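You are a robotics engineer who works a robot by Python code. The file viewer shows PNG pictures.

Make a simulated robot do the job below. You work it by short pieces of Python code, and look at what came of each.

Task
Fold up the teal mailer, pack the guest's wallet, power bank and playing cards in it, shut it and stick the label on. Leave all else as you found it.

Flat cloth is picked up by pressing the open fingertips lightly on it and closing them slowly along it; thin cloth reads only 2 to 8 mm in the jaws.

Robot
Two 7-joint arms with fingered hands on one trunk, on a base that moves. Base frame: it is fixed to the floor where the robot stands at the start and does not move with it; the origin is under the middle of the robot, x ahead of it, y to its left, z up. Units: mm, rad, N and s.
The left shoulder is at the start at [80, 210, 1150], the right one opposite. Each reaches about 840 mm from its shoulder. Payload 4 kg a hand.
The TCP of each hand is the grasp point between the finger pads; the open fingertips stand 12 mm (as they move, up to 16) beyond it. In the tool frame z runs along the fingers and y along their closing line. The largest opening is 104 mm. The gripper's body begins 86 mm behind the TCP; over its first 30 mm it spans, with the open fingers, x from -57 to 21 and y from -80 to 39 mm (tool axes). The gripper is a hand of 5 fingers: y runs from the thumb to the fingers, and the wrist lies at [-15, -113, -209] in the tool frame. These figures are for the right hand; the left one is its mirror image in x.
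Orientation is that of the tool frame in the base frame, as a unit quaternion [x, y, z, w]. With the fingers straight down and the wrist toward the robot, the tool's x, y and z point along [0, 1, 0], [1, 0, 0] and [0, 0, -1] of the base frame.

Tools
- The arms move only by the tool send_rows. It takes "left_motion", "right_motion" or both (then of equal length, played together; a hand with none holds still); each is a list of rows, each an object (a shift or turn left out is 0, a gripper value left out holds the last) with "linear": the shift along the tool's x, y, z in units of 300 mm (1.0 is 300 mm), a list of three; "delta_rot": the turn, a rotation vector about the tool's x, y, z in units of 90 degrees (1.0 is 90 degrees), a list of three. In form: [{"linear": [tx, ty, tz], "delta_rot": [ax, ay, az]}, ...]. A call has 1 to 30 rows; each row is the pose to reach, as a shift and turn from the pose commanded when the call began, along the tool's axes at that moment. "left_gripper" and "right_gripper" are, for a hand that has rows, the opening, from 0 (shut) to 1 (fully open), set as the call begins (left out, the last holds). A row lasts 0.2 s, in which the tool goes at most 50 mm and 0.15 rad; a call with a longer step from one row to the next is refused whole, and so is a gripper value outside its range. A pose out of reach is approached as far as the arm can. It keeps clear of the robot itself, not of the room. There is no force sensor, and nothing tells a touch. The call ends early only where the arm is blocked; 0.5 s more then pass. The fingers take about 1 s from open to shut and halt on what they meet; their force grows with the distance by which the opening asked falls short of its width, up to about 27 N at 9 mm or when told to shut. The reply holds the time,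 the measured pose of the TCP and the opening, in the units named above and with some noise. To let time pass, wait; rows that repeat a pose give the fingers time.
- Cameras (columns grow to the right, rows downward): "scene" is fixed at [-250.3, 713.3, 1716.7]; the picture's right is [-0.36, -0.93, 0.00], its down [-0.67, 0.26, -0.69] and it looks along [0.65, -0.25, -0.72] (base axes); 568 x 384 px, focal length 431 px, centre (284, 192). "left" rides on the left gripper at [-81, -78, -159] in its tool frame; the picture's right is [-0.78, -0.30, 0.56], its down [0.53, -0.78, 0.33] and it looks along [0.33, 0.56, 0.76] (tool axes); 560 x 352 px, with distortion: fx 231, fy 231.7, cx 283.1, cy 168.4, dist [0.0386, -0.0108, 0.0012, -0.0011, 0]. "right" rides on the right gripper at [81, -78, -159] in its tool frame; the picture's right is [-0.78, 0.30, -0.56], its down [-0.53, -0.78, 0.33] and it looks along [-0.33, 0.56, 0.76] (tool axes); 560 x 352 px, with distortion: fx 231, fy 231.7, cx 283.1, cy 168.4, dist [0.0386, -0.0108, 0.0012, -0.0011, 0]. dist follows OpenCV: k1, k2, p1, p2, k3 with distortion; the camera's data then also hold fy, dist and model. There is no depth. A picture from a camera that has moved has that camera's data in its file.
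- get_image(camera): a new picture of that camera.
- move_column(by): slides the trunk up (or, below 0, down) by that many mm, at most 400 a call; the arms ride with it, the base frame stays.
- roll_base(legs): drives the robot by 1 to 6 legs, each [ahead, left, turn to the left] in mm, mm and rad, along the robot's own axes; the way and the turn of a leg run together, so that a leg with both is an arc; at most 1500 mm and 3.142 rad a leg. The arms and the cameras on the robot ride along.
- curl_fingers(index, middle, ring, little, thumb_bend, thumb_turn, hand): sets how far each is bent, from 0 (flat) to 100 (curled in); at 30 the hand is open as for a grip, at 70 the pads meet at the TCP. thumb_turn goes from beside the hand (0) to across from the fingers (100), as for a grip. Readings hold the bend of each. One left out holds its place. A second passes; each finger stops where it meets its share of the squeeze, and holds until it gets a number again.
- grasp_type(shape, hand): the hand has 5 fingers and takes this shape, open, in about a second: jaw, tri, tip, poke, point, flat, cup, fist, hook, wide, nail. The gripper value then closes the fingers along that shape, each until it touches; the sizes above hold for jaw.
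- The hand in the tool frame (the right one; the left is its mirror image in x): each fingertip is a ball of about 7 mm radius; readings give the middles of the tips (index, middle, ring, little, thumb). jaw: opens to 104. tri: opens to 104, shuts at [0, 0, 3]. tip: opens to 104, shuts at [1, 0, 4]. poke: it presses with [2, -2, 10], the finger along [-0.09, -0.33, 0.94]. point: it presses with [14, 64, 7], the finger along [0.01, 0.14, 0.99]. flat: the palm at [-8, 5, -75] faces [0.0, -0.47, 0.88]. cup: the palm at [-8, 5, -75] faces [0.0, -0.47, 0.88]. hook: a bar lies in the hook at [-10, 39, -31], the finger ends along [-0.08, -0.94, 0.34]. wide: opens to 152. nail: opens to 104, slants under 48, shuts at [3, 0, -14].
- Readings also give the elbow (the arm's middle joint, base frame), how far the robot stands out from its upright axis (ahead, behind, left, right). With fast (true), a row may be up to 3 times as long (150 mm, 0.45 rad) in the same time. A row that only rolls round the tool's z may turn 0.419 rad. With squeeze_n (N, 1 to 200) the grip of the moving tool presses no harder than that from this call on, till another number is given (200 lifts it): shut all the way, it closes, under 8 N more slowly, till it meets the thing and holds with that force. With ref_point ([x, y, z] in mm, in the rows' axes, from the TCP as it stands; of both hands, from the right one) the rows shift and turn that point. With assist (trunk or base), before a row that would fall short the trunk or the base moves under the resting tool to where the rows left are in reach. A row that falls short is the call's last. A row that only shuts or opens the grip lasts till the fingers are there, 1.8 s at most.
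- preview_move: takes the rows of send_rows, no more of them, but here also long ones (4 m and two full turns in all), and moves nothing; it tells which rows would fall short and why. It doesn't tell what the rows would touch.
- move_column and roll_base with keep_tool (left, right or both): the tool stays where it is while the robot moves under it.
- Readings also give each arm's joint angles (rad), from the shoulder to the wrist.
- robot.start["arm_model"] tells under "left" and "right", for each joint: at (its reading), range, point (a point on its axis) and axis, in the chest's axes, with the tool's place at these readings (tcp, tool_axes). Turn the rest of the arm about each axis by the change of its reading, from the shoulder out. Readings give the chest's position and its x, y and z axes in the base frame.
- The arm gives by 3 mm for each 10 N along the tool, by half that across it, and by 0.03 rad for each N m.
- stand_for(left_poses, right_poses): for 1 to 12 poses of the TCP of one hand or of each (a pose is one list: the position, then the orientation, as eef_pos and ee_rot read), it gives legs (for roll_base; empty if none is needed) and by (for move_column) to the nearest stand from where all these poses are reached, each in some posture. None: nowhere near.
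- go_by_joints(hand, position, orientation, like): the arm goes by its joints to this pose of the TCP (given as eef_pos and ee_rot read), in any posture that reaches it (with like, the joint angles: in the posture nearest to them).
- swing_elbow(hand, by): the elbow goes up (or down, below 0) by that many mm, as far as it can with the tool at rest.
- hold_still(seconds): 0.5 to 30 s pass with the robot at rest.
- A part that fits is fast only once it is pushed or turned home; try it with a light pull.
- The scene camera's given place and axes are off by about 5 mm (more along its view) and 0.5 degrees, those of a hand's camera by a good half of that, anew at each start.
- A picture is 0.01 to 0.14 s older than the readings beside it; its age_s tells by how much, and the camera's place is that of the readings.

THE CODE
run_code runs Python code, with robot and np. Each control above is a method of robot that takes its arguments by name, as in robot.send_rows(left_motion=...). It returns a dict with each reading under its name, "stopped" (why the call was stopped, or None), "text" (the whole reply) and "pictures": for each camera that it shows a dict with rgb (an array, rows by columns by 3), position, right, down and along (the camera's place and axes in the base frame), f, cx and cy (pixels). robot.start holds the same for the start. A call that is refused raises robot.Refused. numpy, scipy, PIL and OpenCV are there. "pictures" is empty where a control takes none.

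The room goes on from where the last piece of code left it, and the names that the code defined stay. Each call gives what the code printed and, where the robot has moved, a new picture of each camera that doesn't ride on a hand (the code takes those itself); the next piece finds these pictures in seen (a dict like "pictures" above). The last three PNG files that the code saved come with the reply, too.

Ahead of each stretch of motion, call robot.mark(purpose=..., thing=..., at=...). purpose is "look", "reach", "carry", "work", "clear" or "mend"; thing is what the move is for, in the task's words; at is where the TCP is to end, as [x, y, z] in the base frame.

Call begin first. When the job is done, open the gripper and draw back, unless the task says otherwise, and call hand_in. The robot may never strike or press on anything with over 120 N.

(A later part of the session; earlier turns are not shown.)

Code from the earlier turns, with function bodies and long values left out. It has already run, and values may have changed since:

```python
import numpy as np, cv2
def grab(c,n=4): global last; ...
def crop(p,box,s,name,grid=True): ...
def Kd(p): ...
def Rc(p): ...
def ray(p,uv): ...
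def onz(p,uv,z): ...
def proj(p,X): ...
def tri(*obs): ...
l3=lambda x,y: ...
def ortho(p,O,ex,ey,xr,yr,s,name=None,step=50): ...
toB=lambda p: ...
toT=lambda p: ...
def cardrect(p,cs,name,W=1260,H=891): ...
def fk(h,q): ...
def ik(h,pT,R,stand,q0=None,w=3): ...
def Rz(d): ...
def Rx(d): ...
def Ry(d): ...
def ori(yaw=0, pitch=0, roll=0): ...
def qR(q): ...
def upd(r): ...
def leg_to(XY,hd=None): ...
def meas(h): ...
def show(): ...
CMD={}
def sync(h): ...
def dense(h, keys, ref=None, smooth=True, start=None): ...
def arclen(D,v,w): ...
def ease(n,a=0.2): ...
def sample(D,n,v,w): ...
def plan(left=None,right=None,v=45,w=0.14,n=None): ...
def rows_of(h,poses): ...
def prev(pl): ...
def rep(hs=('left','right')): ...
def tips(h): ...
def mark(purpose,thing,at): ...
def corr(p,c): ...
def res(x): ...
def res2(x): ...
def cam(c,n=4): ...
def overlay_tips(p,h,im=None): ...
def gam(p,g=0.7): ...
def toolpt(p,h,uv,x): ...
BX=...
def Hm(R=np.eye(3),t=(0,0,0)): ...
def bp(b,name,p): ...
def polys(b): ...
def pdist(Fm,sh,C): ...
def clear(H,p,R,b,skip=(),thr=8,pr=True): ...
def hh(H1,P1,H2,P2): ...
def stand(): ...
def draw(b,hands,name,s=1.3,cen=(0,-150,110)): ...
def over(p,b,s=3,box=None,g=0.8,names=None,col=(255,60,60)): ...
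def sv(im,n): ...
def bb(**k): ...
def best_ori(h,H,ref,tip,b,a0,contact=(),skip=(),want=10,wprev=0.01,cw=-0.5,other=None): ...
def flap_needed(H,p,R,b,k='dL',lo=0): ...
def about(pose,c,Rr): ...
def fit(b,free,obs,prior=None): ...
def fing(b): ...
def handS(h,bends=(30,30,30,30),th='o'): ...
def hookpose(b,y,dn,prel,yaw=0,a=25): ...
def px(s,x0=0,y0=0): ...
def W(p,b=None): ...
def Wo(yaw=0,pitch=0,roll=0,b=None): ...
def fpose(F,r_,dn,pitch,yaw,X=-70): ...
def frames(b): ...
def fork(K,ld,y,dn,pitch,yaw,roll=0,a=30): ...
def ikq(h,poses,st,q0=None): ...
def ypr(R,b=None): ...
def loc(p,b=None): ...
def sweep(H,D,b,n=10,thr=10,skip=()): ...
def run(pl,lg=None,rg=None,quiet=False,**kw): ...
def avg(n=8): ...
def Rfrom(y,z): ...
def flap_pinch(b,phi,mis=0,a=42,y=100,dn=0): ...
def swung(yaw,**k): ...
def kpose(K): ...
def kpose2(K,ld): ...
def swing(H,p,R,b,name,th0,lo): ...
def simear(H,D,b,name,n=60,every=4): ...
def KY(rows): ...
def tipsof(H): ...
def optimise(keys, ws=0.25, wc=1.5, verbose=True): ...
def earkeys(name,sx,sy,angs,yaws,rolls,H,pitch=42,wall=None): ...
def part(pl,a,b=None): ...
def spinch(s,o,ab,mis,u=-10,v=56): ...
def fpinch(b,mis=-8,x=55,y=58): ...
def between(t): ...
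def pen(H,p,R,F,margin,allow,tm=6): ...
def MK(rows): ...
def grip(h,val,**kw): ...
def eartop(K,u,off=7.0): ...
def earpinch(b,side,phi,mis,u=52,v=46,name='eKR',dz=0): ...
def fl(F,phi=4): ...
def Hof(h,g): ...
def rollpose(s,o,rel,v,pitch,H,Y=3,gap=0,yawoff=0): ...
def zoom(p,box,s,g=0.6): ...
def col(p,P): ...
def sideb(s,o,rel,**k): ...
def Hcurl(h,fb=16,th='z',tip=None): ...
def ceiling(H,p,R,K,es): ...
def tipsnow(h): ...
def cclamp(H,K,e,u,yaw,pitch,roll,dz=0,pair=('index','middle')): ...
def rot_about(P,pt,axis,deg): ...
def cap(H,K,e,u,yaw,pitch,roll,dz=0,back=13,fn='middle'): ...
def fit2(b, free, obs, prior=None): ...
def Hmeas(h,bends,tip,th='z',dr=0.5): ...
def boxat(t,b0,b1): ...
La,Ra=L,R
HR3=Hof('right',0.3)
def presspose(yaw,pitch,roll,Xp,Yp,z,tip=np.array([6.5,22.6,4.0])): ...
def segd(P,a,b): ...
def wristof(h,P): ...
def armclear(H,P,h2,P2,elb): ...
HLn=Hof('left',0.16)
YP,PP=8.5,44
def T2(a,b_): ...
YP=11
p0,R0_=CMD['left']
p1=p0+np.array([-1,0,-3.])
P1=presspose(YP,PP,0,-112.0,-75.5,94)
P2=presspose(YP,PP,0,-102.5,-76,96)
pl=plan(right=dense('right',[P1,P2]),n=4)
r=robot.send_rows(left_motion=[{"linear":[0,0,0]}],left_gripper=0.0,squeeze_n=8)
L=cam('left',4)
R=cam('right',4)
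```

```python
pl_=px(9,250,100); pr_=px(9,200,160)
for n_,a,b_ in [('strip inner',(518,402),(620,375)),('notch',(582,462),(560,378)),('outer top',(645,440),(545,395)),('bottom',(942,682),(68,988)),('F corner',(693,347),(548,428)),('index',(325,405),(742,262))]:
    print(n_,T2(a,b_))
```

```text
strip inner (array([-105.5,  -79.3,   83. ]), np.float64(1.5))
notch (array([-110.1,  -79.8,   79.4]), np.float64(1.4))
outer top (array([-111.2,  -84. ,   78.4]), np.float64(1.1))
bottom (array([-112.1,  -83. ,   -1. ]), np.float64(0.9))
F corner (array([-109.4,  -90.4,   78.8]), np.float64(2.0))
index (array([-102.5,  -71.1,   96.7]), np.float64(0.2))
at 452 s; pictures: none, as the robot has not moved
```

```python
P1=presspose(YP,PP,0,-104.2,-77.5,93); P2=presspose(YP,PP,0,-104.0,-77.5,79.5)
pl=plan(right=dense('right',[P1,P2]),n=5)
mark('work','mailer left wall top',P2[0])
run(pl)
L=cam('left',4); R=cam('right',4)
print([np.round(loc(t),1) for t in tips('right')],[np.round(loc(t),1) for t in tips('left')]); rep(('left',))
print([np.round(loc(t),1) for t in tipsnow('left')[0]], toT(R['position'])-(CMD['right'][0]+CMD['right'][1]@np.array([81,-78,-159.])))
sv(zoom(L,(250,100,370,220),9,0.6),'lz.png'); sv(zoom(R,(200,160,310,275),9,0.45),'rz.png')
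```

```text
right at [-151.1 -178.4   73. ] err [-1.3  0.1  6.3] rot err deg [1.1 0.4 0.1] w 32.0 elb [ 183.7 -529.9   68. ] q [-0.65, 0.31, -0.41, 1.46, -1.09, -0.85, 1.2]
[array([-105.8,  -74.4,   87.9]), array([-88.3, -74.8,  85.3]), array([-71.7, -73.3,  89.7]), array([-55.3, -78.4,  99.5]), array([ -92.2, -108.7,   54.3])] [array([-105.9,  -31.9,   36.4]), array([-107.2,  -15.3,   36.6]), array([-105.2,    1.6,   39.6]), array([-99. ,  14.7,  51.6]), array([-126.8,  -23.1,   41.1])]
left at [-175.8 -110.3   40.6] err [1.7 2.5 2.6] rot err deg [ 0.3 -0.1  0. ] w 10.2 elb [-277.  -378.4  169.9] q [0.31, 0.96, -0.45, 0.93, 0.89, -1.78, -1.44]
[array([-106.8,  -34.2,   33.7]), array([-108. ,  -17.6,   34.7]), array([-106.5,   -0.2,   37.7]), array([-100.1,   13.4,   48.7]), array([-128. ,  -24.9,   37.7])] [-0.7 -0.8  3.9]
at 454 s; pictures: scene, lz.png, rz.png
```

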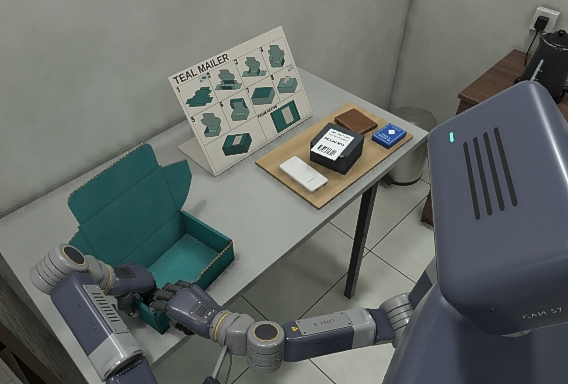

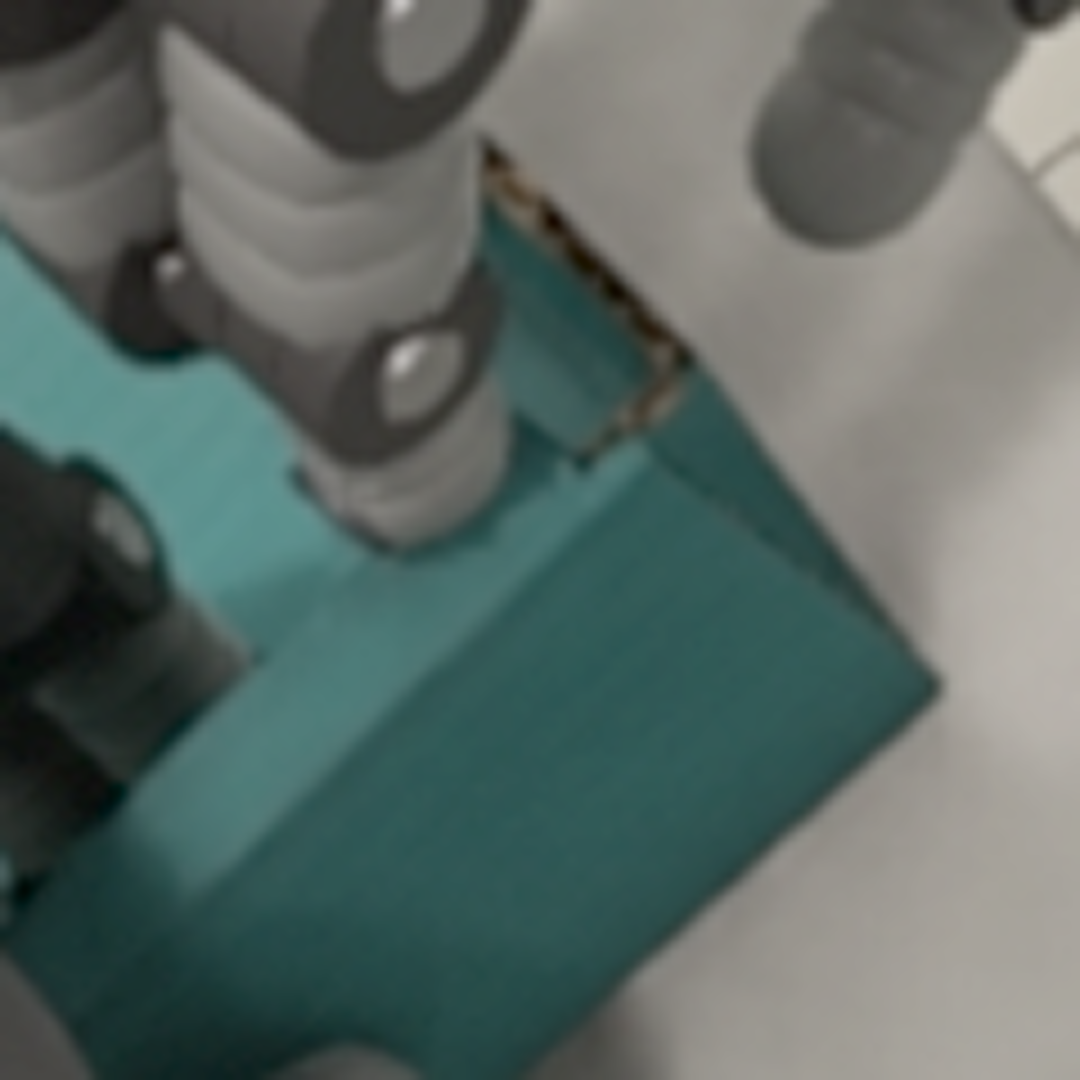

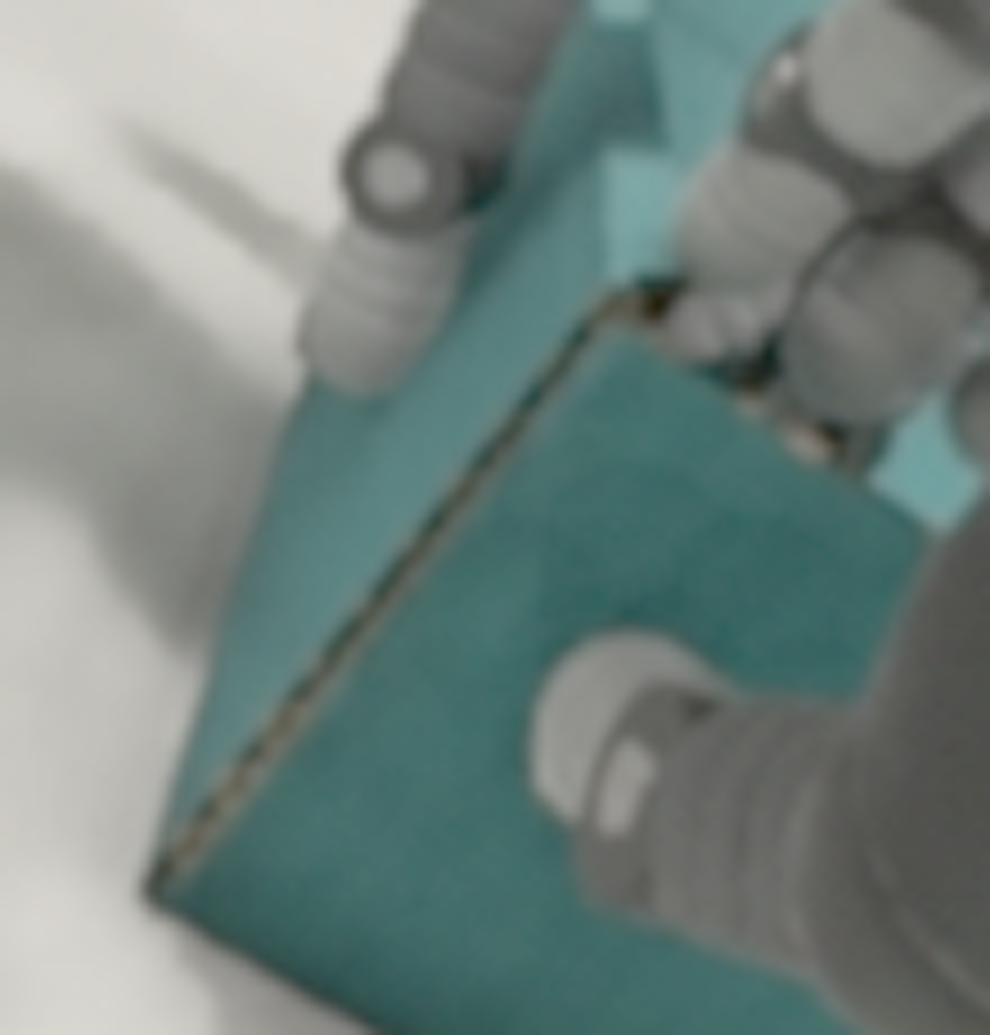

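```python
def T3(A,a,B,b_):
    X,e=tri((A,a),(B,b_)); return np.round(loc(toT(X)),1),np.round(e[0],1)
print('R ridge',T3(La,(207.1,13.9),Ra,(260.4,169.6)))
print('R Fcorner',T3(La,(212.1,11.1),Ra,(242.5,165.7)))
pl_=px(9,250,100); pr_=px(9,200,160)
for n_,a,b_ in [('strip inner',(513,410),(683,282)),('notch',(582,470),(632,280)),('outer top',(648,452),(615,292)),('bottom',(942,688),(148,895)),('F corner',(693,355),(618,325)),('index',(405,450),(760,228))]:
    print(n_,T2(a,b_))
a=zoom(La,(195,0,230,35),16,0.5); b_=zoom(Ra,(232,155,277,190),16,0.5)
sv(np.hstack([a,b_]),'cmp.png')
sv(zoom(L,(100,0,300,200),5,0.5),'lz.png')
```

```text
R ridge (array([107.7, -74.9,  84.7]), np.float64(0.6))
R Fcorner (array([110.2, -82.8,  80.7]), np.float64(1.6))
strip inner (array([-106.5,  -79. ,   83.2]), np.float64(2.2))
notch (array([-111.3,  -79.8,   80.3]), np.float64(1.6))
outer top (array([-112.7,  -84. ,   79.3]), np.float64(1.3))
bottom (array([-113.2,  -82.9,    0.6]), np.float64(1.0))
F corner (array([-110.6,  -90.4,   79.2]), np.float64(2.5))
index (array([-104.5,  -72.5,   89.6]), np.float64(0.0))
at 454 s; pictures: cmp.png, lz.png
```

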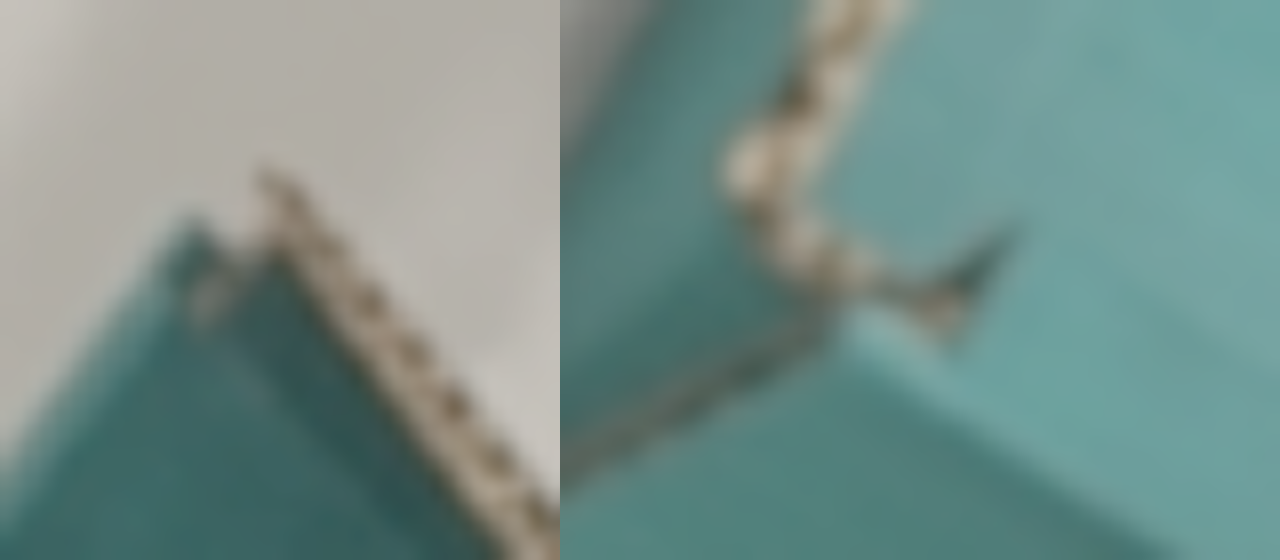

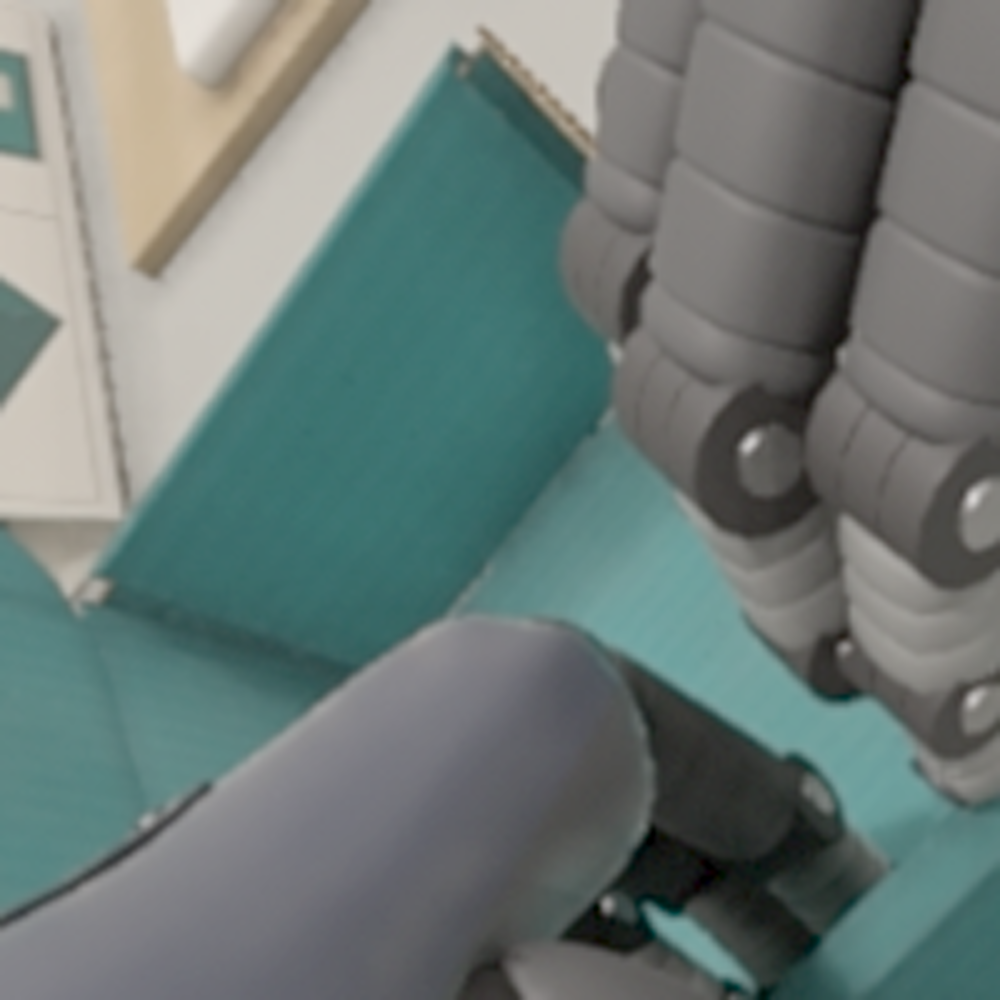

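```python
P2=presspose(YP,PP,0,-103.5,-77.5,73.0)
pl=plan(right=dense('right',[P2]),n=3)
mark('work','mailer left wall top',P2[0])
run(pl)
Lp=L
L=cam('left',6); R=cam('right',4)
print([np.round(loc(t),1) for t in tips('right')],[np.round(loc(t),1) for t in tips('left')]); rep(('left',))
print([np.round(loc(t),1) for t in tipsnow('left')[0]], toT(R['position'])-(CMD['right'][0]+CMD['right'][1]@np.array([81,-78,-159.])))
sv(zoom(L,(250,100,370,220),9,0.6),'lz.png'); sv(zoom(R,(200,160,310,275),9,0.45),'rz.png')
```

```text
right at [-152.6 -179.4   70.8] err [-3.2 -1.  10.6] rot err deg [1.6 0.8 0.7] w 33.5 elb [ 181.9 -530.6   68.8] q [-0.65, 0.31, -0.41, 1.45, -1.13, -0.84, 1.24]
[array([-107.6,  -75.4,   87.3]), array([-89.9, -75.8,  83.3]), array([-73.3, -74.1,  87.6]), array([-56.9, -79.2,  97.2]), array([ -93.7, -109.4,   51.9])] [array([-104.6,  -32.2,   36.7]), array([-105.9,  -15.6,   36.9]), array([-103.9,    1.2,   39.9]), array([-97.7,  14.3,  51.9]), array([-125.1,  -23.3,   41.3])]
left at [-174.4 -110.6   40.9] err [3.1 2.2 2.9] rot err deg [ 0.4 -0.  -0.1] w 10.3 elb [-279.1 -381.5  172. ] q [0.31, 0.96, -0.45, 0.93, 0.89, -1.78, -1.45]
[array([-106.8,  -34.2,   33.7]), array([-108. ,  -17.6,   34.7]), array([-106.5,   -0.2,   37.7]), array([-100.1,   13.4,   48.7]), array([-127.5,  -24.1,   37.7])] [-1.2 -3.5  7.2]
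at 455 s; pictures: scene, lz.png, rz.png
```

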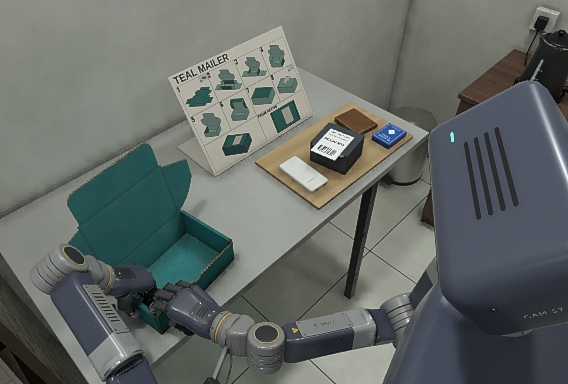

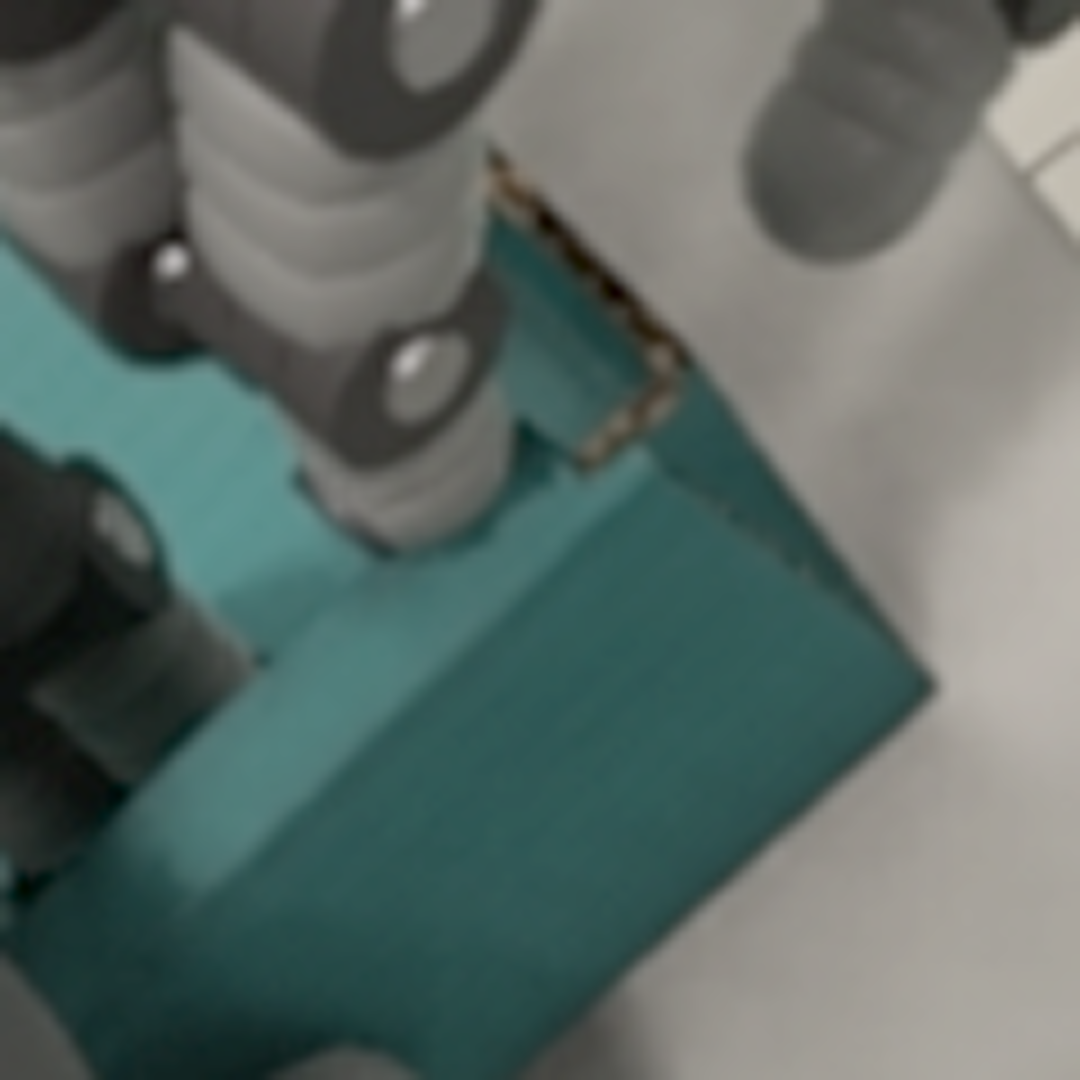

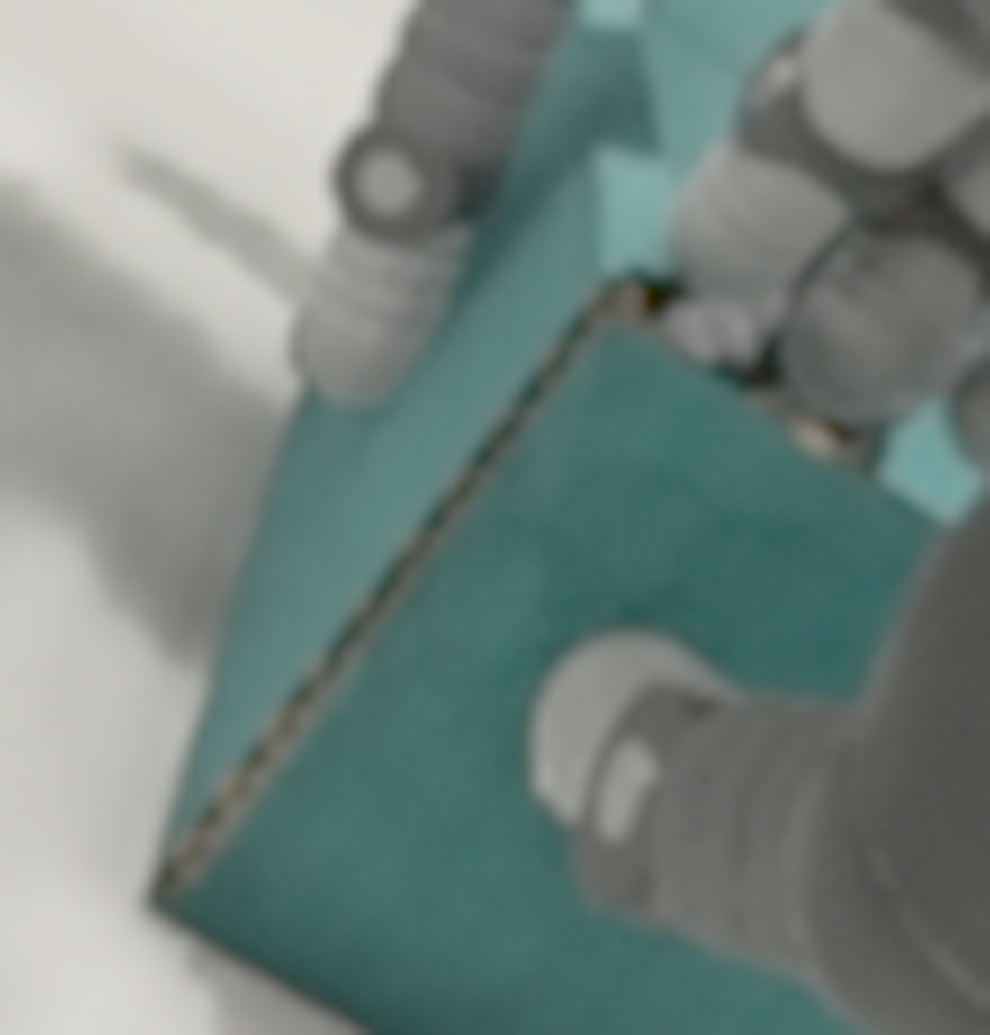

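```python
mark('clear','mailer left side wall',CMD['left'][0])
r=robot.curl_fingers(hand='left',index=58,middle=58,ring=58,little=58,thumb_bend=58); upd(r)
print(r['left_bend'],r['left_fingertips'],r['t'])
L=cam('left',4); sv(zoom(L,(250,100,370,220),8,0.6),'lz0.png')
P2=presspose(YP,PP,0,-104,-77.5,97)
mark('clear','mailer left side wall',P2[0])
run(plan(right=dense('right',[P2]),n=8))
L=cam('left',6); R=cam('right',4)
print([np.round(loc(t),1) for t in tipsnow('left')[0]])
sv(zoom(L,(250,100,370,220),8,0.6),'lz.png'); sv(zoom(R,(200,160,310,275),9,0.45),'rz.png')
```

```text
[60.0, 62.0, 65.0, 64.0, 58.0, 100.0] [[-5.7, 20.7, 3.1], [11.2, 18.6, 2.5], [24.9, 15.2, 0.3], [42.5, 16.7, -11.9], [1.7, -24.5, 1.9]] 456.7
right at [-151.5 -177.9   83.8] err [-1.6  0.5 -0.4] rot err deg [ 0.2 -0.2  0.2] w 31.2 elb [ 180.9 -532.7   66.3] q [-0.66, 0.33, -0.4, 1.49, -1.04, -0.88, 1.13]
[array([-93. , -36.1,  30.7]), array([-91.5, -18.7,  30.7]), array([-88.7,  -3.1,  34.7]), array([-83.1,  13.2,  46.7]), array([-139.9,  -21.8,   39.7])]
at 459 s; pictures: scene, lz0.png, lz.png, rz.png
```

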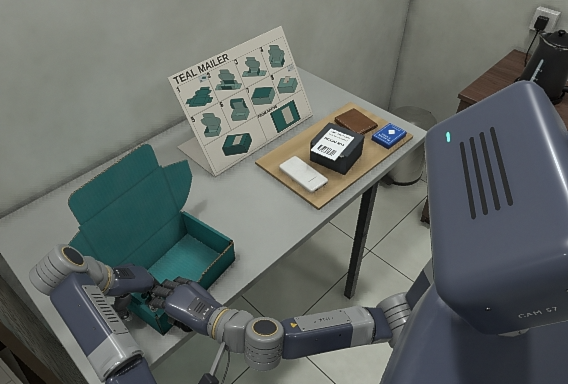

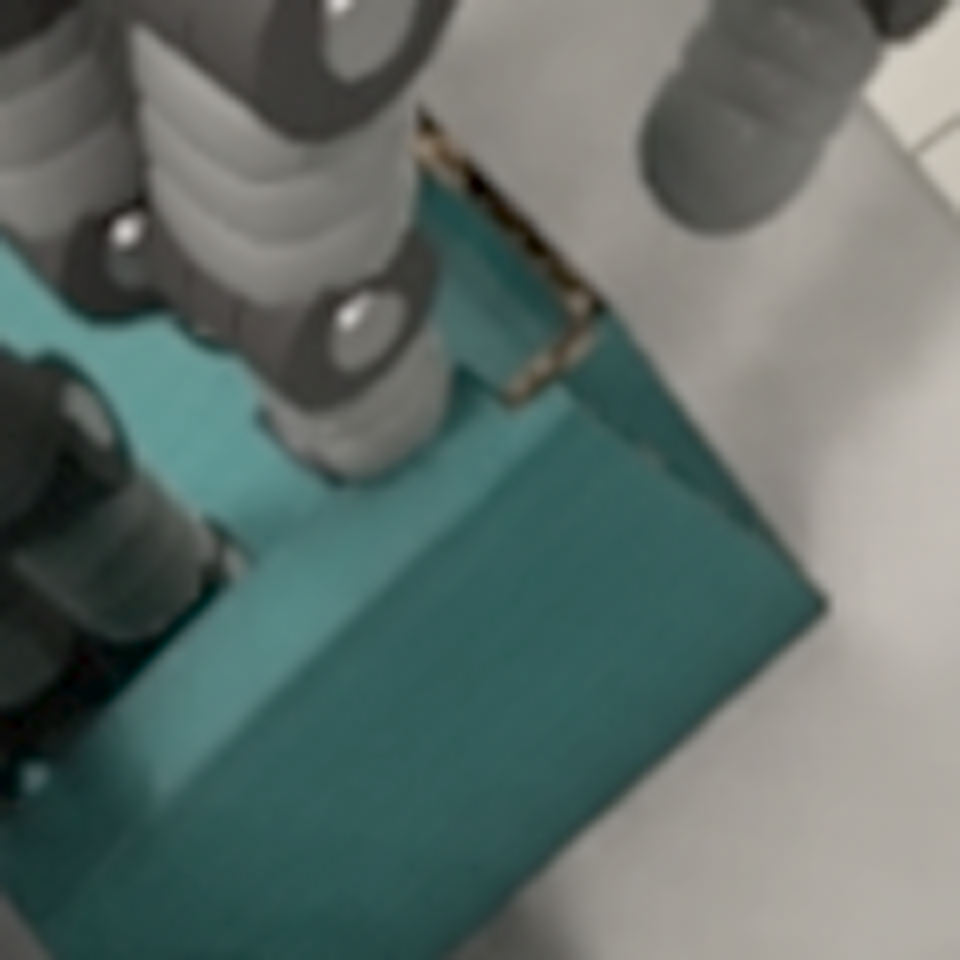

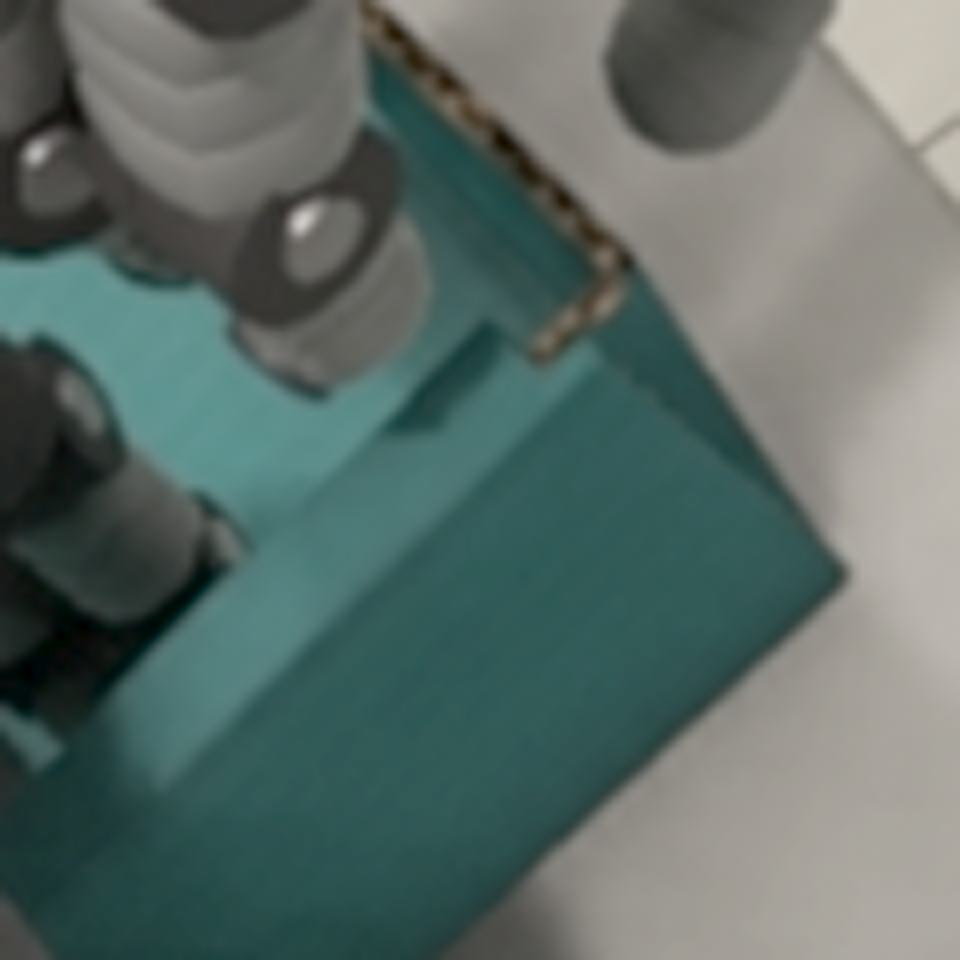

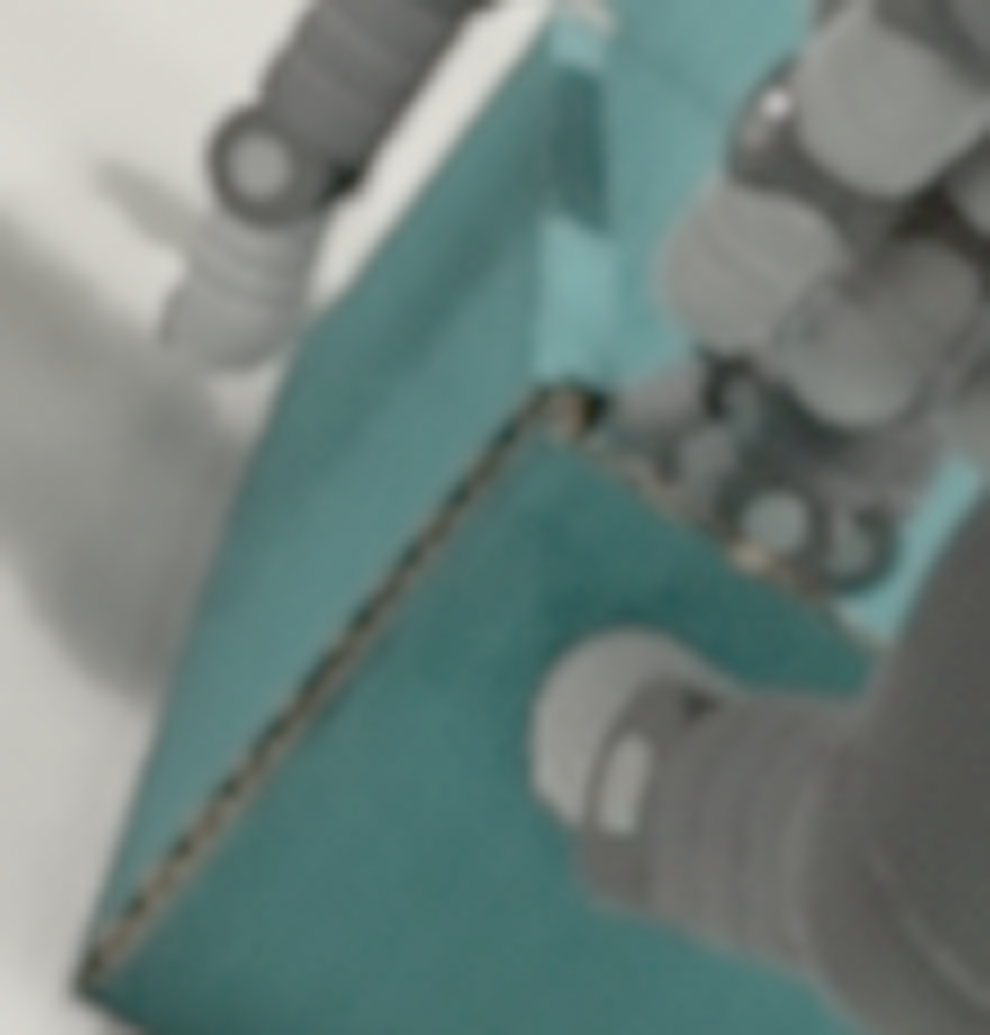

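```python
S=cam('scene',6); L=cam('left',4); R=cam('right',4)
b=bb(x=-63.5,y=-80,yaw=7,oL=90,sL=80,iL=100,sR=72,iR=108)
sv(over(S,b,4,(60,100,360,384)),'s4.png'); sv(over(L,b,4,(100,0,400,260),0.6),'l2.png'); sv(over(R,b,2),'r2.png')
```

```text
at 459 s; pictures: s4.png, l2.png, r2.png
```

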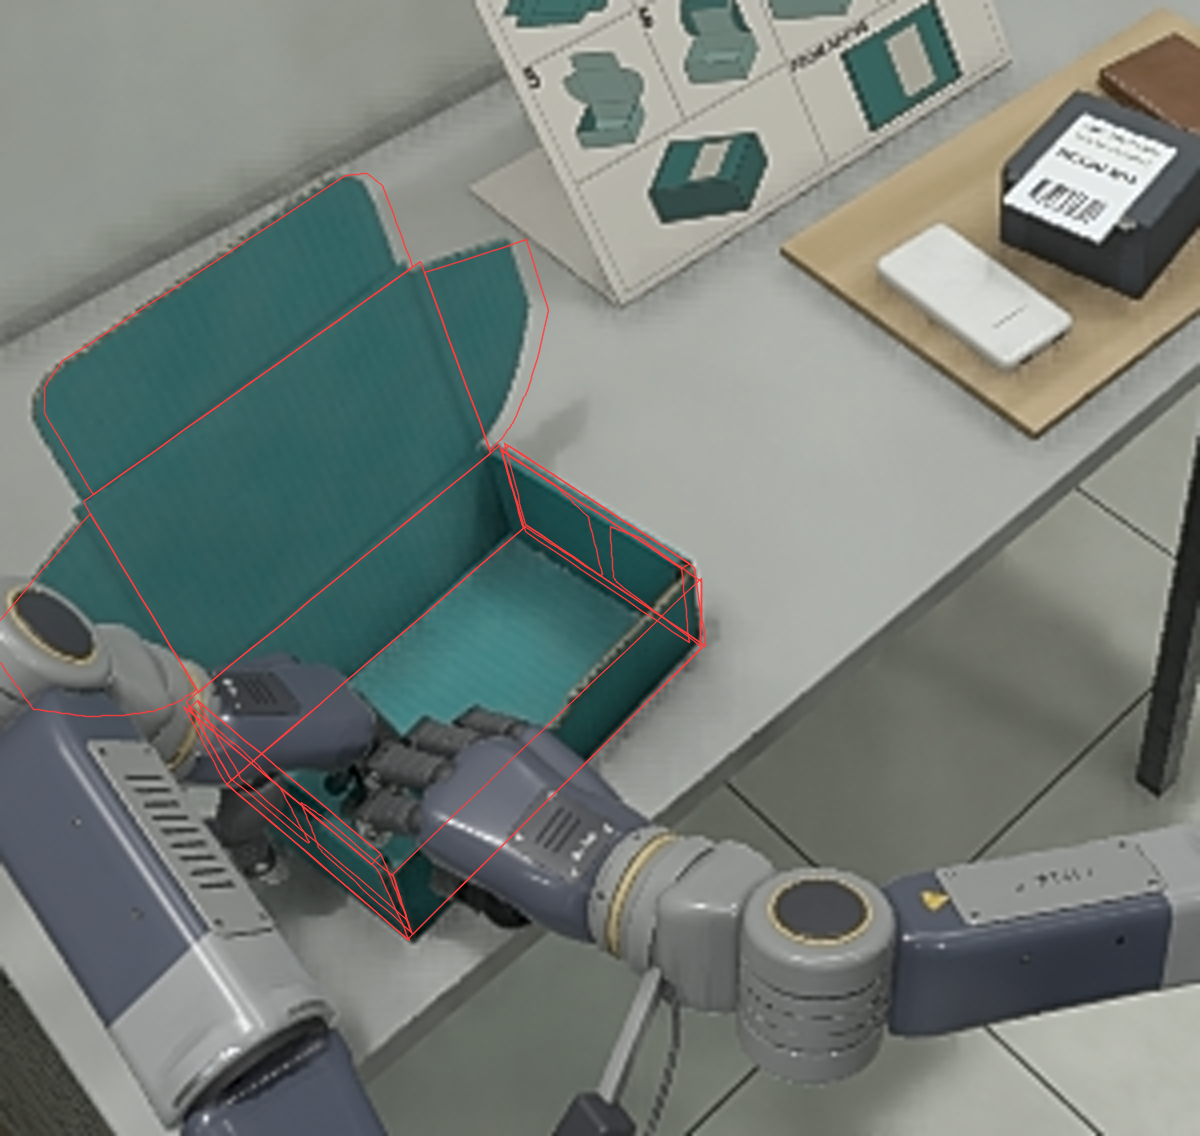

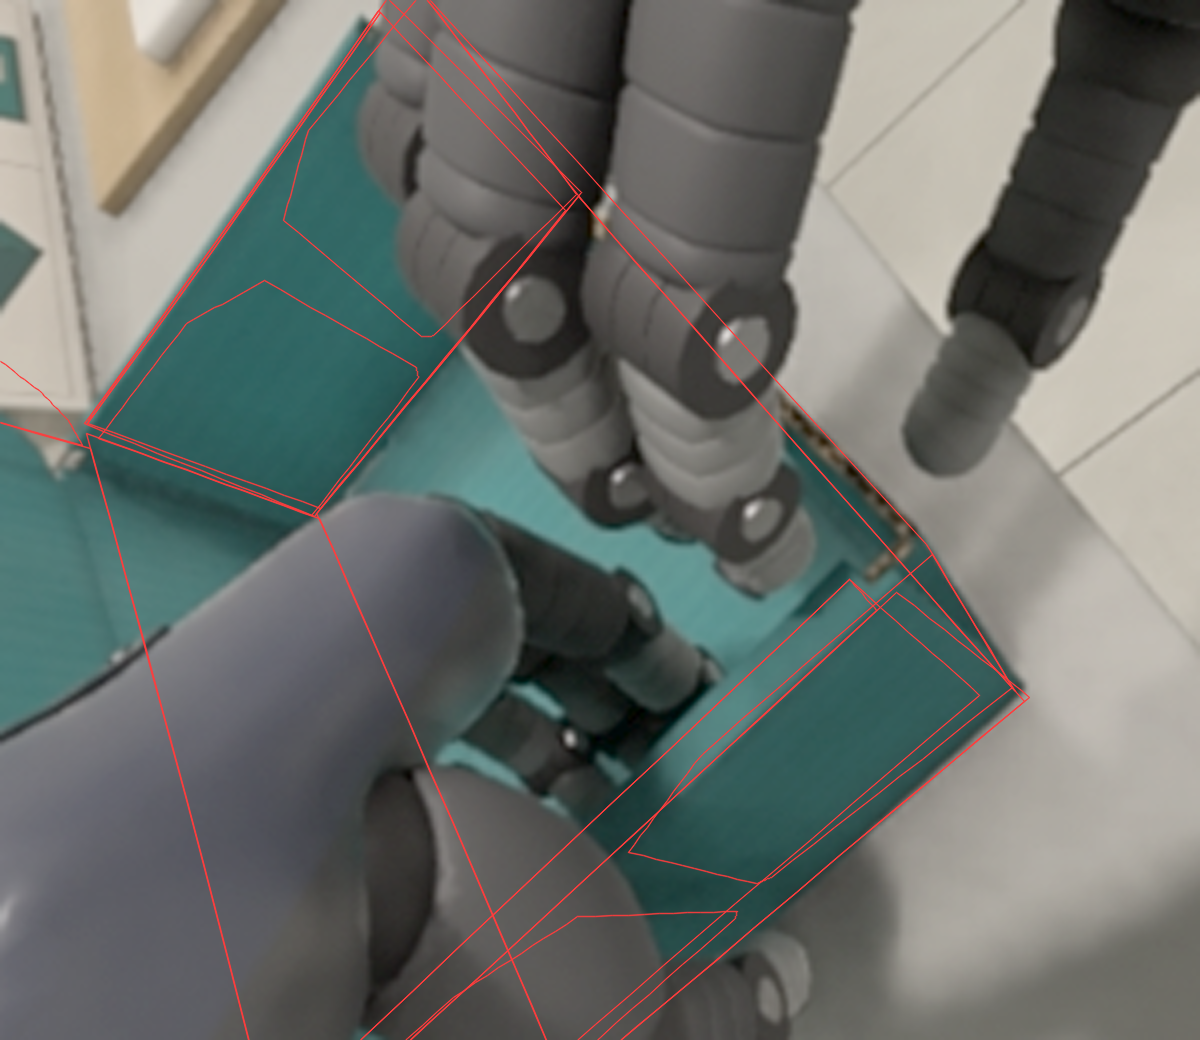

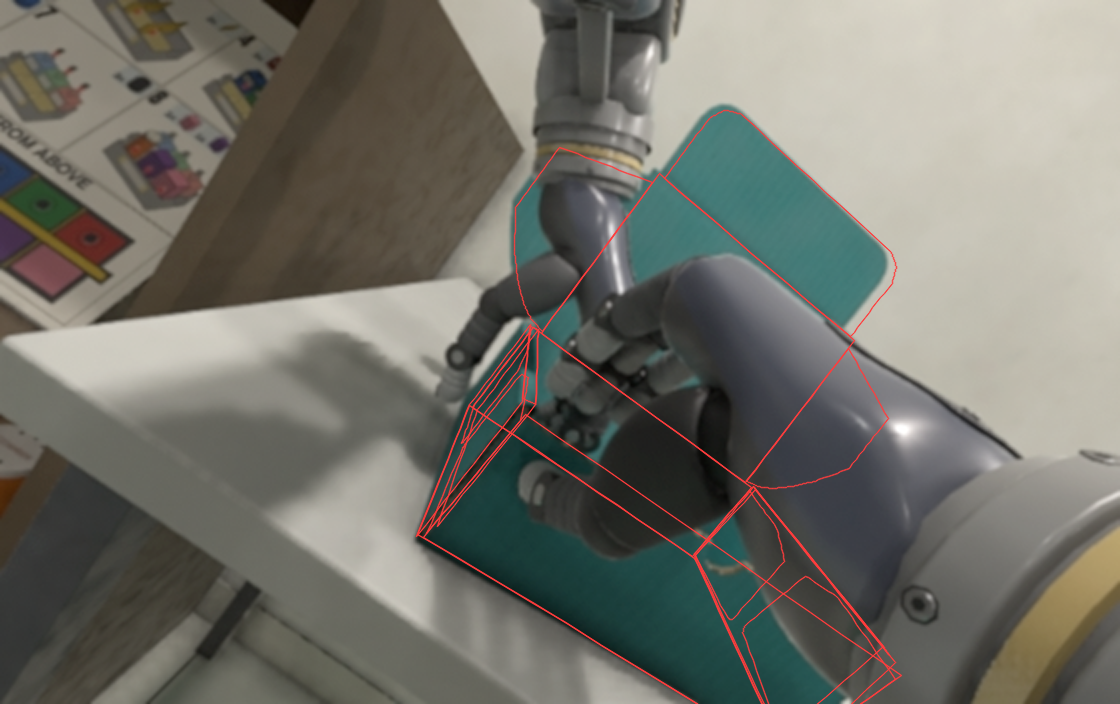

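```python
s4=px(4,60,100); l4=px(4,100,0); r2=px(2)
obs=[(S,'floor',(118,-76.5),s4(703,645)),(S,'floor',(-118,-76.5),s4(410,940)),(S,'lid',(107.5,0),s4(482,448)),(S,'dR',(70,117),s4(513,238)),(S,'lid',(-107.5,149),s4(76,510)),
(L,'oL',(-78,0),l4(1025,688)),(L,'iL',(-74,0),l4(845,563)),(L,'iR',(-74,0),l4(68,442)),(L,'iR',(74,0),l4(362,15)),(L,'lid',(107.5,0),l4(60,478)),(R,'oL',(-78,0),r2(418,541))]
r_=fit(b,['x','y','yaw','lid'],obs); print(r_)
```

```text
{'x': -64.2, 'y': -77.4, 'yaw': 8.9, 'lid': -5.1} rms 1.57
{'x': -64.16050153637501, 'y': -77.41334146245084, 'yaw': 8.895636639113398, 'tilt': 0.0, 'F': 83.3, 'K': 87.9628356862131, 'eFL': 90, 'eFR': 90, 'eKL': 90, 'eKR': 90, 'lid': -5.1309080266149305, 'dL': 0, 'dR': 0, 'tuck': 0, 'oL': 90, 'oR': 90, 'sL': 80, 'sR': 72, 'iL': 100, 'iR': 108, 'tb': 0, 'rl': 0, 'z': 0}
at 459 s; pictures: none, as the robot has not moved
```

```python
BX.update(r_)
print(loc(CMD['left'][0]),ypr(CMD['left'][1],BX), ypr(CMD['right'][1],BX), loc(tips('right')[0]))
YP=6
keysR=[presspose(YP,PP,0,-92,-74,108),presspose(YP,PP,0,0,-78,120),presspose(YP,PP,0,95,-70,108),presspose(YP,PP,0,110,-67,98)]
DR=dense('right',keysR)
sweep(HR3,DR,BX,n=10,thr=12)
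PLn=(W([-115.2,-17.4,39.5]),Wo(-97,-7,0))
DL=dense('left',[PLn])
pl=plan(left=DL,right=DR,v=42)
print(len(pl['right']),[hh(HR3,P,HLn,Q)[0] for P,Q in zip(pl['right'],pl['left'])])
prev(pl)
```

```text
[-117.4  -17.4   38. ] [-101.4   -8.     0. ] [ 6.6 44.   0. ] [-109.7  -68.8   95. ]
   0 [-100.  -87.   84.] F:8(thumb3) oL:10(index3) sL:7(index3) iL:7(index3)
   44 [-80. -93.  96.] 
   89 [-55. -95. 101.] 
   133 [-30. -96. 105.] 
   177 [ -4. -96. 107.] 
   222 [ 22. -96. 107.] 
   266 [ 47. -95. 105.] 
   310 [ 73. -92. 102.] 
   355 [ 97. -89.  97.] F:9(thumb3)
   399 [118. -85.  85.] F:7(thumb3) eFR:7(thumb3) oR:10(index3) sR:7(index3) iR:7(index3)
7 [19, 34, 61, 93, 126, 159, 175]
preview 7 rows: every row is in reach
left fingertips at the last pose, as now bent (base frame): [[291.0, 810.0, 874.0], [306.0, 817.0, 874.0], [320.0, 824.0, 878.0], [336.0, 828.0, 890.0], [276.0, 857.0, 882.0]]
right fingertips at the last pose, as now bent (base frame): [[366.0, 618.0, 938.0], [377.0, 605.0, 938.0], [385.0, 591.0, 942.0], [388.0, 574.0, 952.0], [344.0, 593.0, 908.0]]
at 459 s; pictures: scene
```

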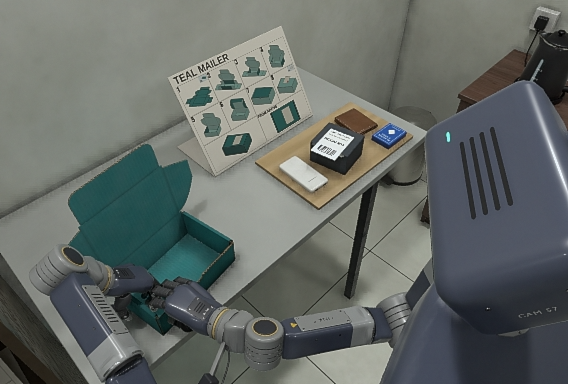

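```python
keysR=[presspose(YP,PP,0,-92,-74,108),presspose(YP,PP,0,0,-80,124),presspose(YP,PP,0,108,-76,120)]
DR=dense('right',keysR)
pl=plan(left=DL,right=DR,v=42)
mark('reach','mailer right wall top',keysR[-1][0])
run(pl,lg=0.0,squeeze_n=12)
L=cam('left',4); R=cam('right',4); S=cam('scene',4)
print(tipsnow('left')[1])
sv(over(S,BX,4,(60,100,360,384)),'s4.png'); sv(over(L,BX,4,(100,0,400,260),0.6),'l2.png'); sv(over(R,BX,2),'r2.png')
```

```text
left at [-173.7 -111.2   39.4] err [ 1.5  1.2 -0.1] rot err deg [-0.2 -0.1 -0.2] w 2.6 elb [-276.1 -387.5  165.8] q [0.32, 0.93, -0.43, 0.97, 0.89, -1.77, -1.38]
right at [  65.  -149.6  108.8] err [-0.5  2.9  1.6] rot err deg [ 0.1 -0.3  0.1] w 31.7 elb [ 232.  -625.9   59.7] q [-0.22, -0.04, -0.12, 1.96, -0.18, -0.51, 0.17]
[[ -5.    7.    5. ]
 [ 11.1   5.6   2.1]
 [ 29.    2.9  -0.6]
 [ 43.3   4.  -12.8]
 [  0.2 -13.2   2.4]]
at 461 s; pictures: scene, s4.png, l2.png, r2.png
```

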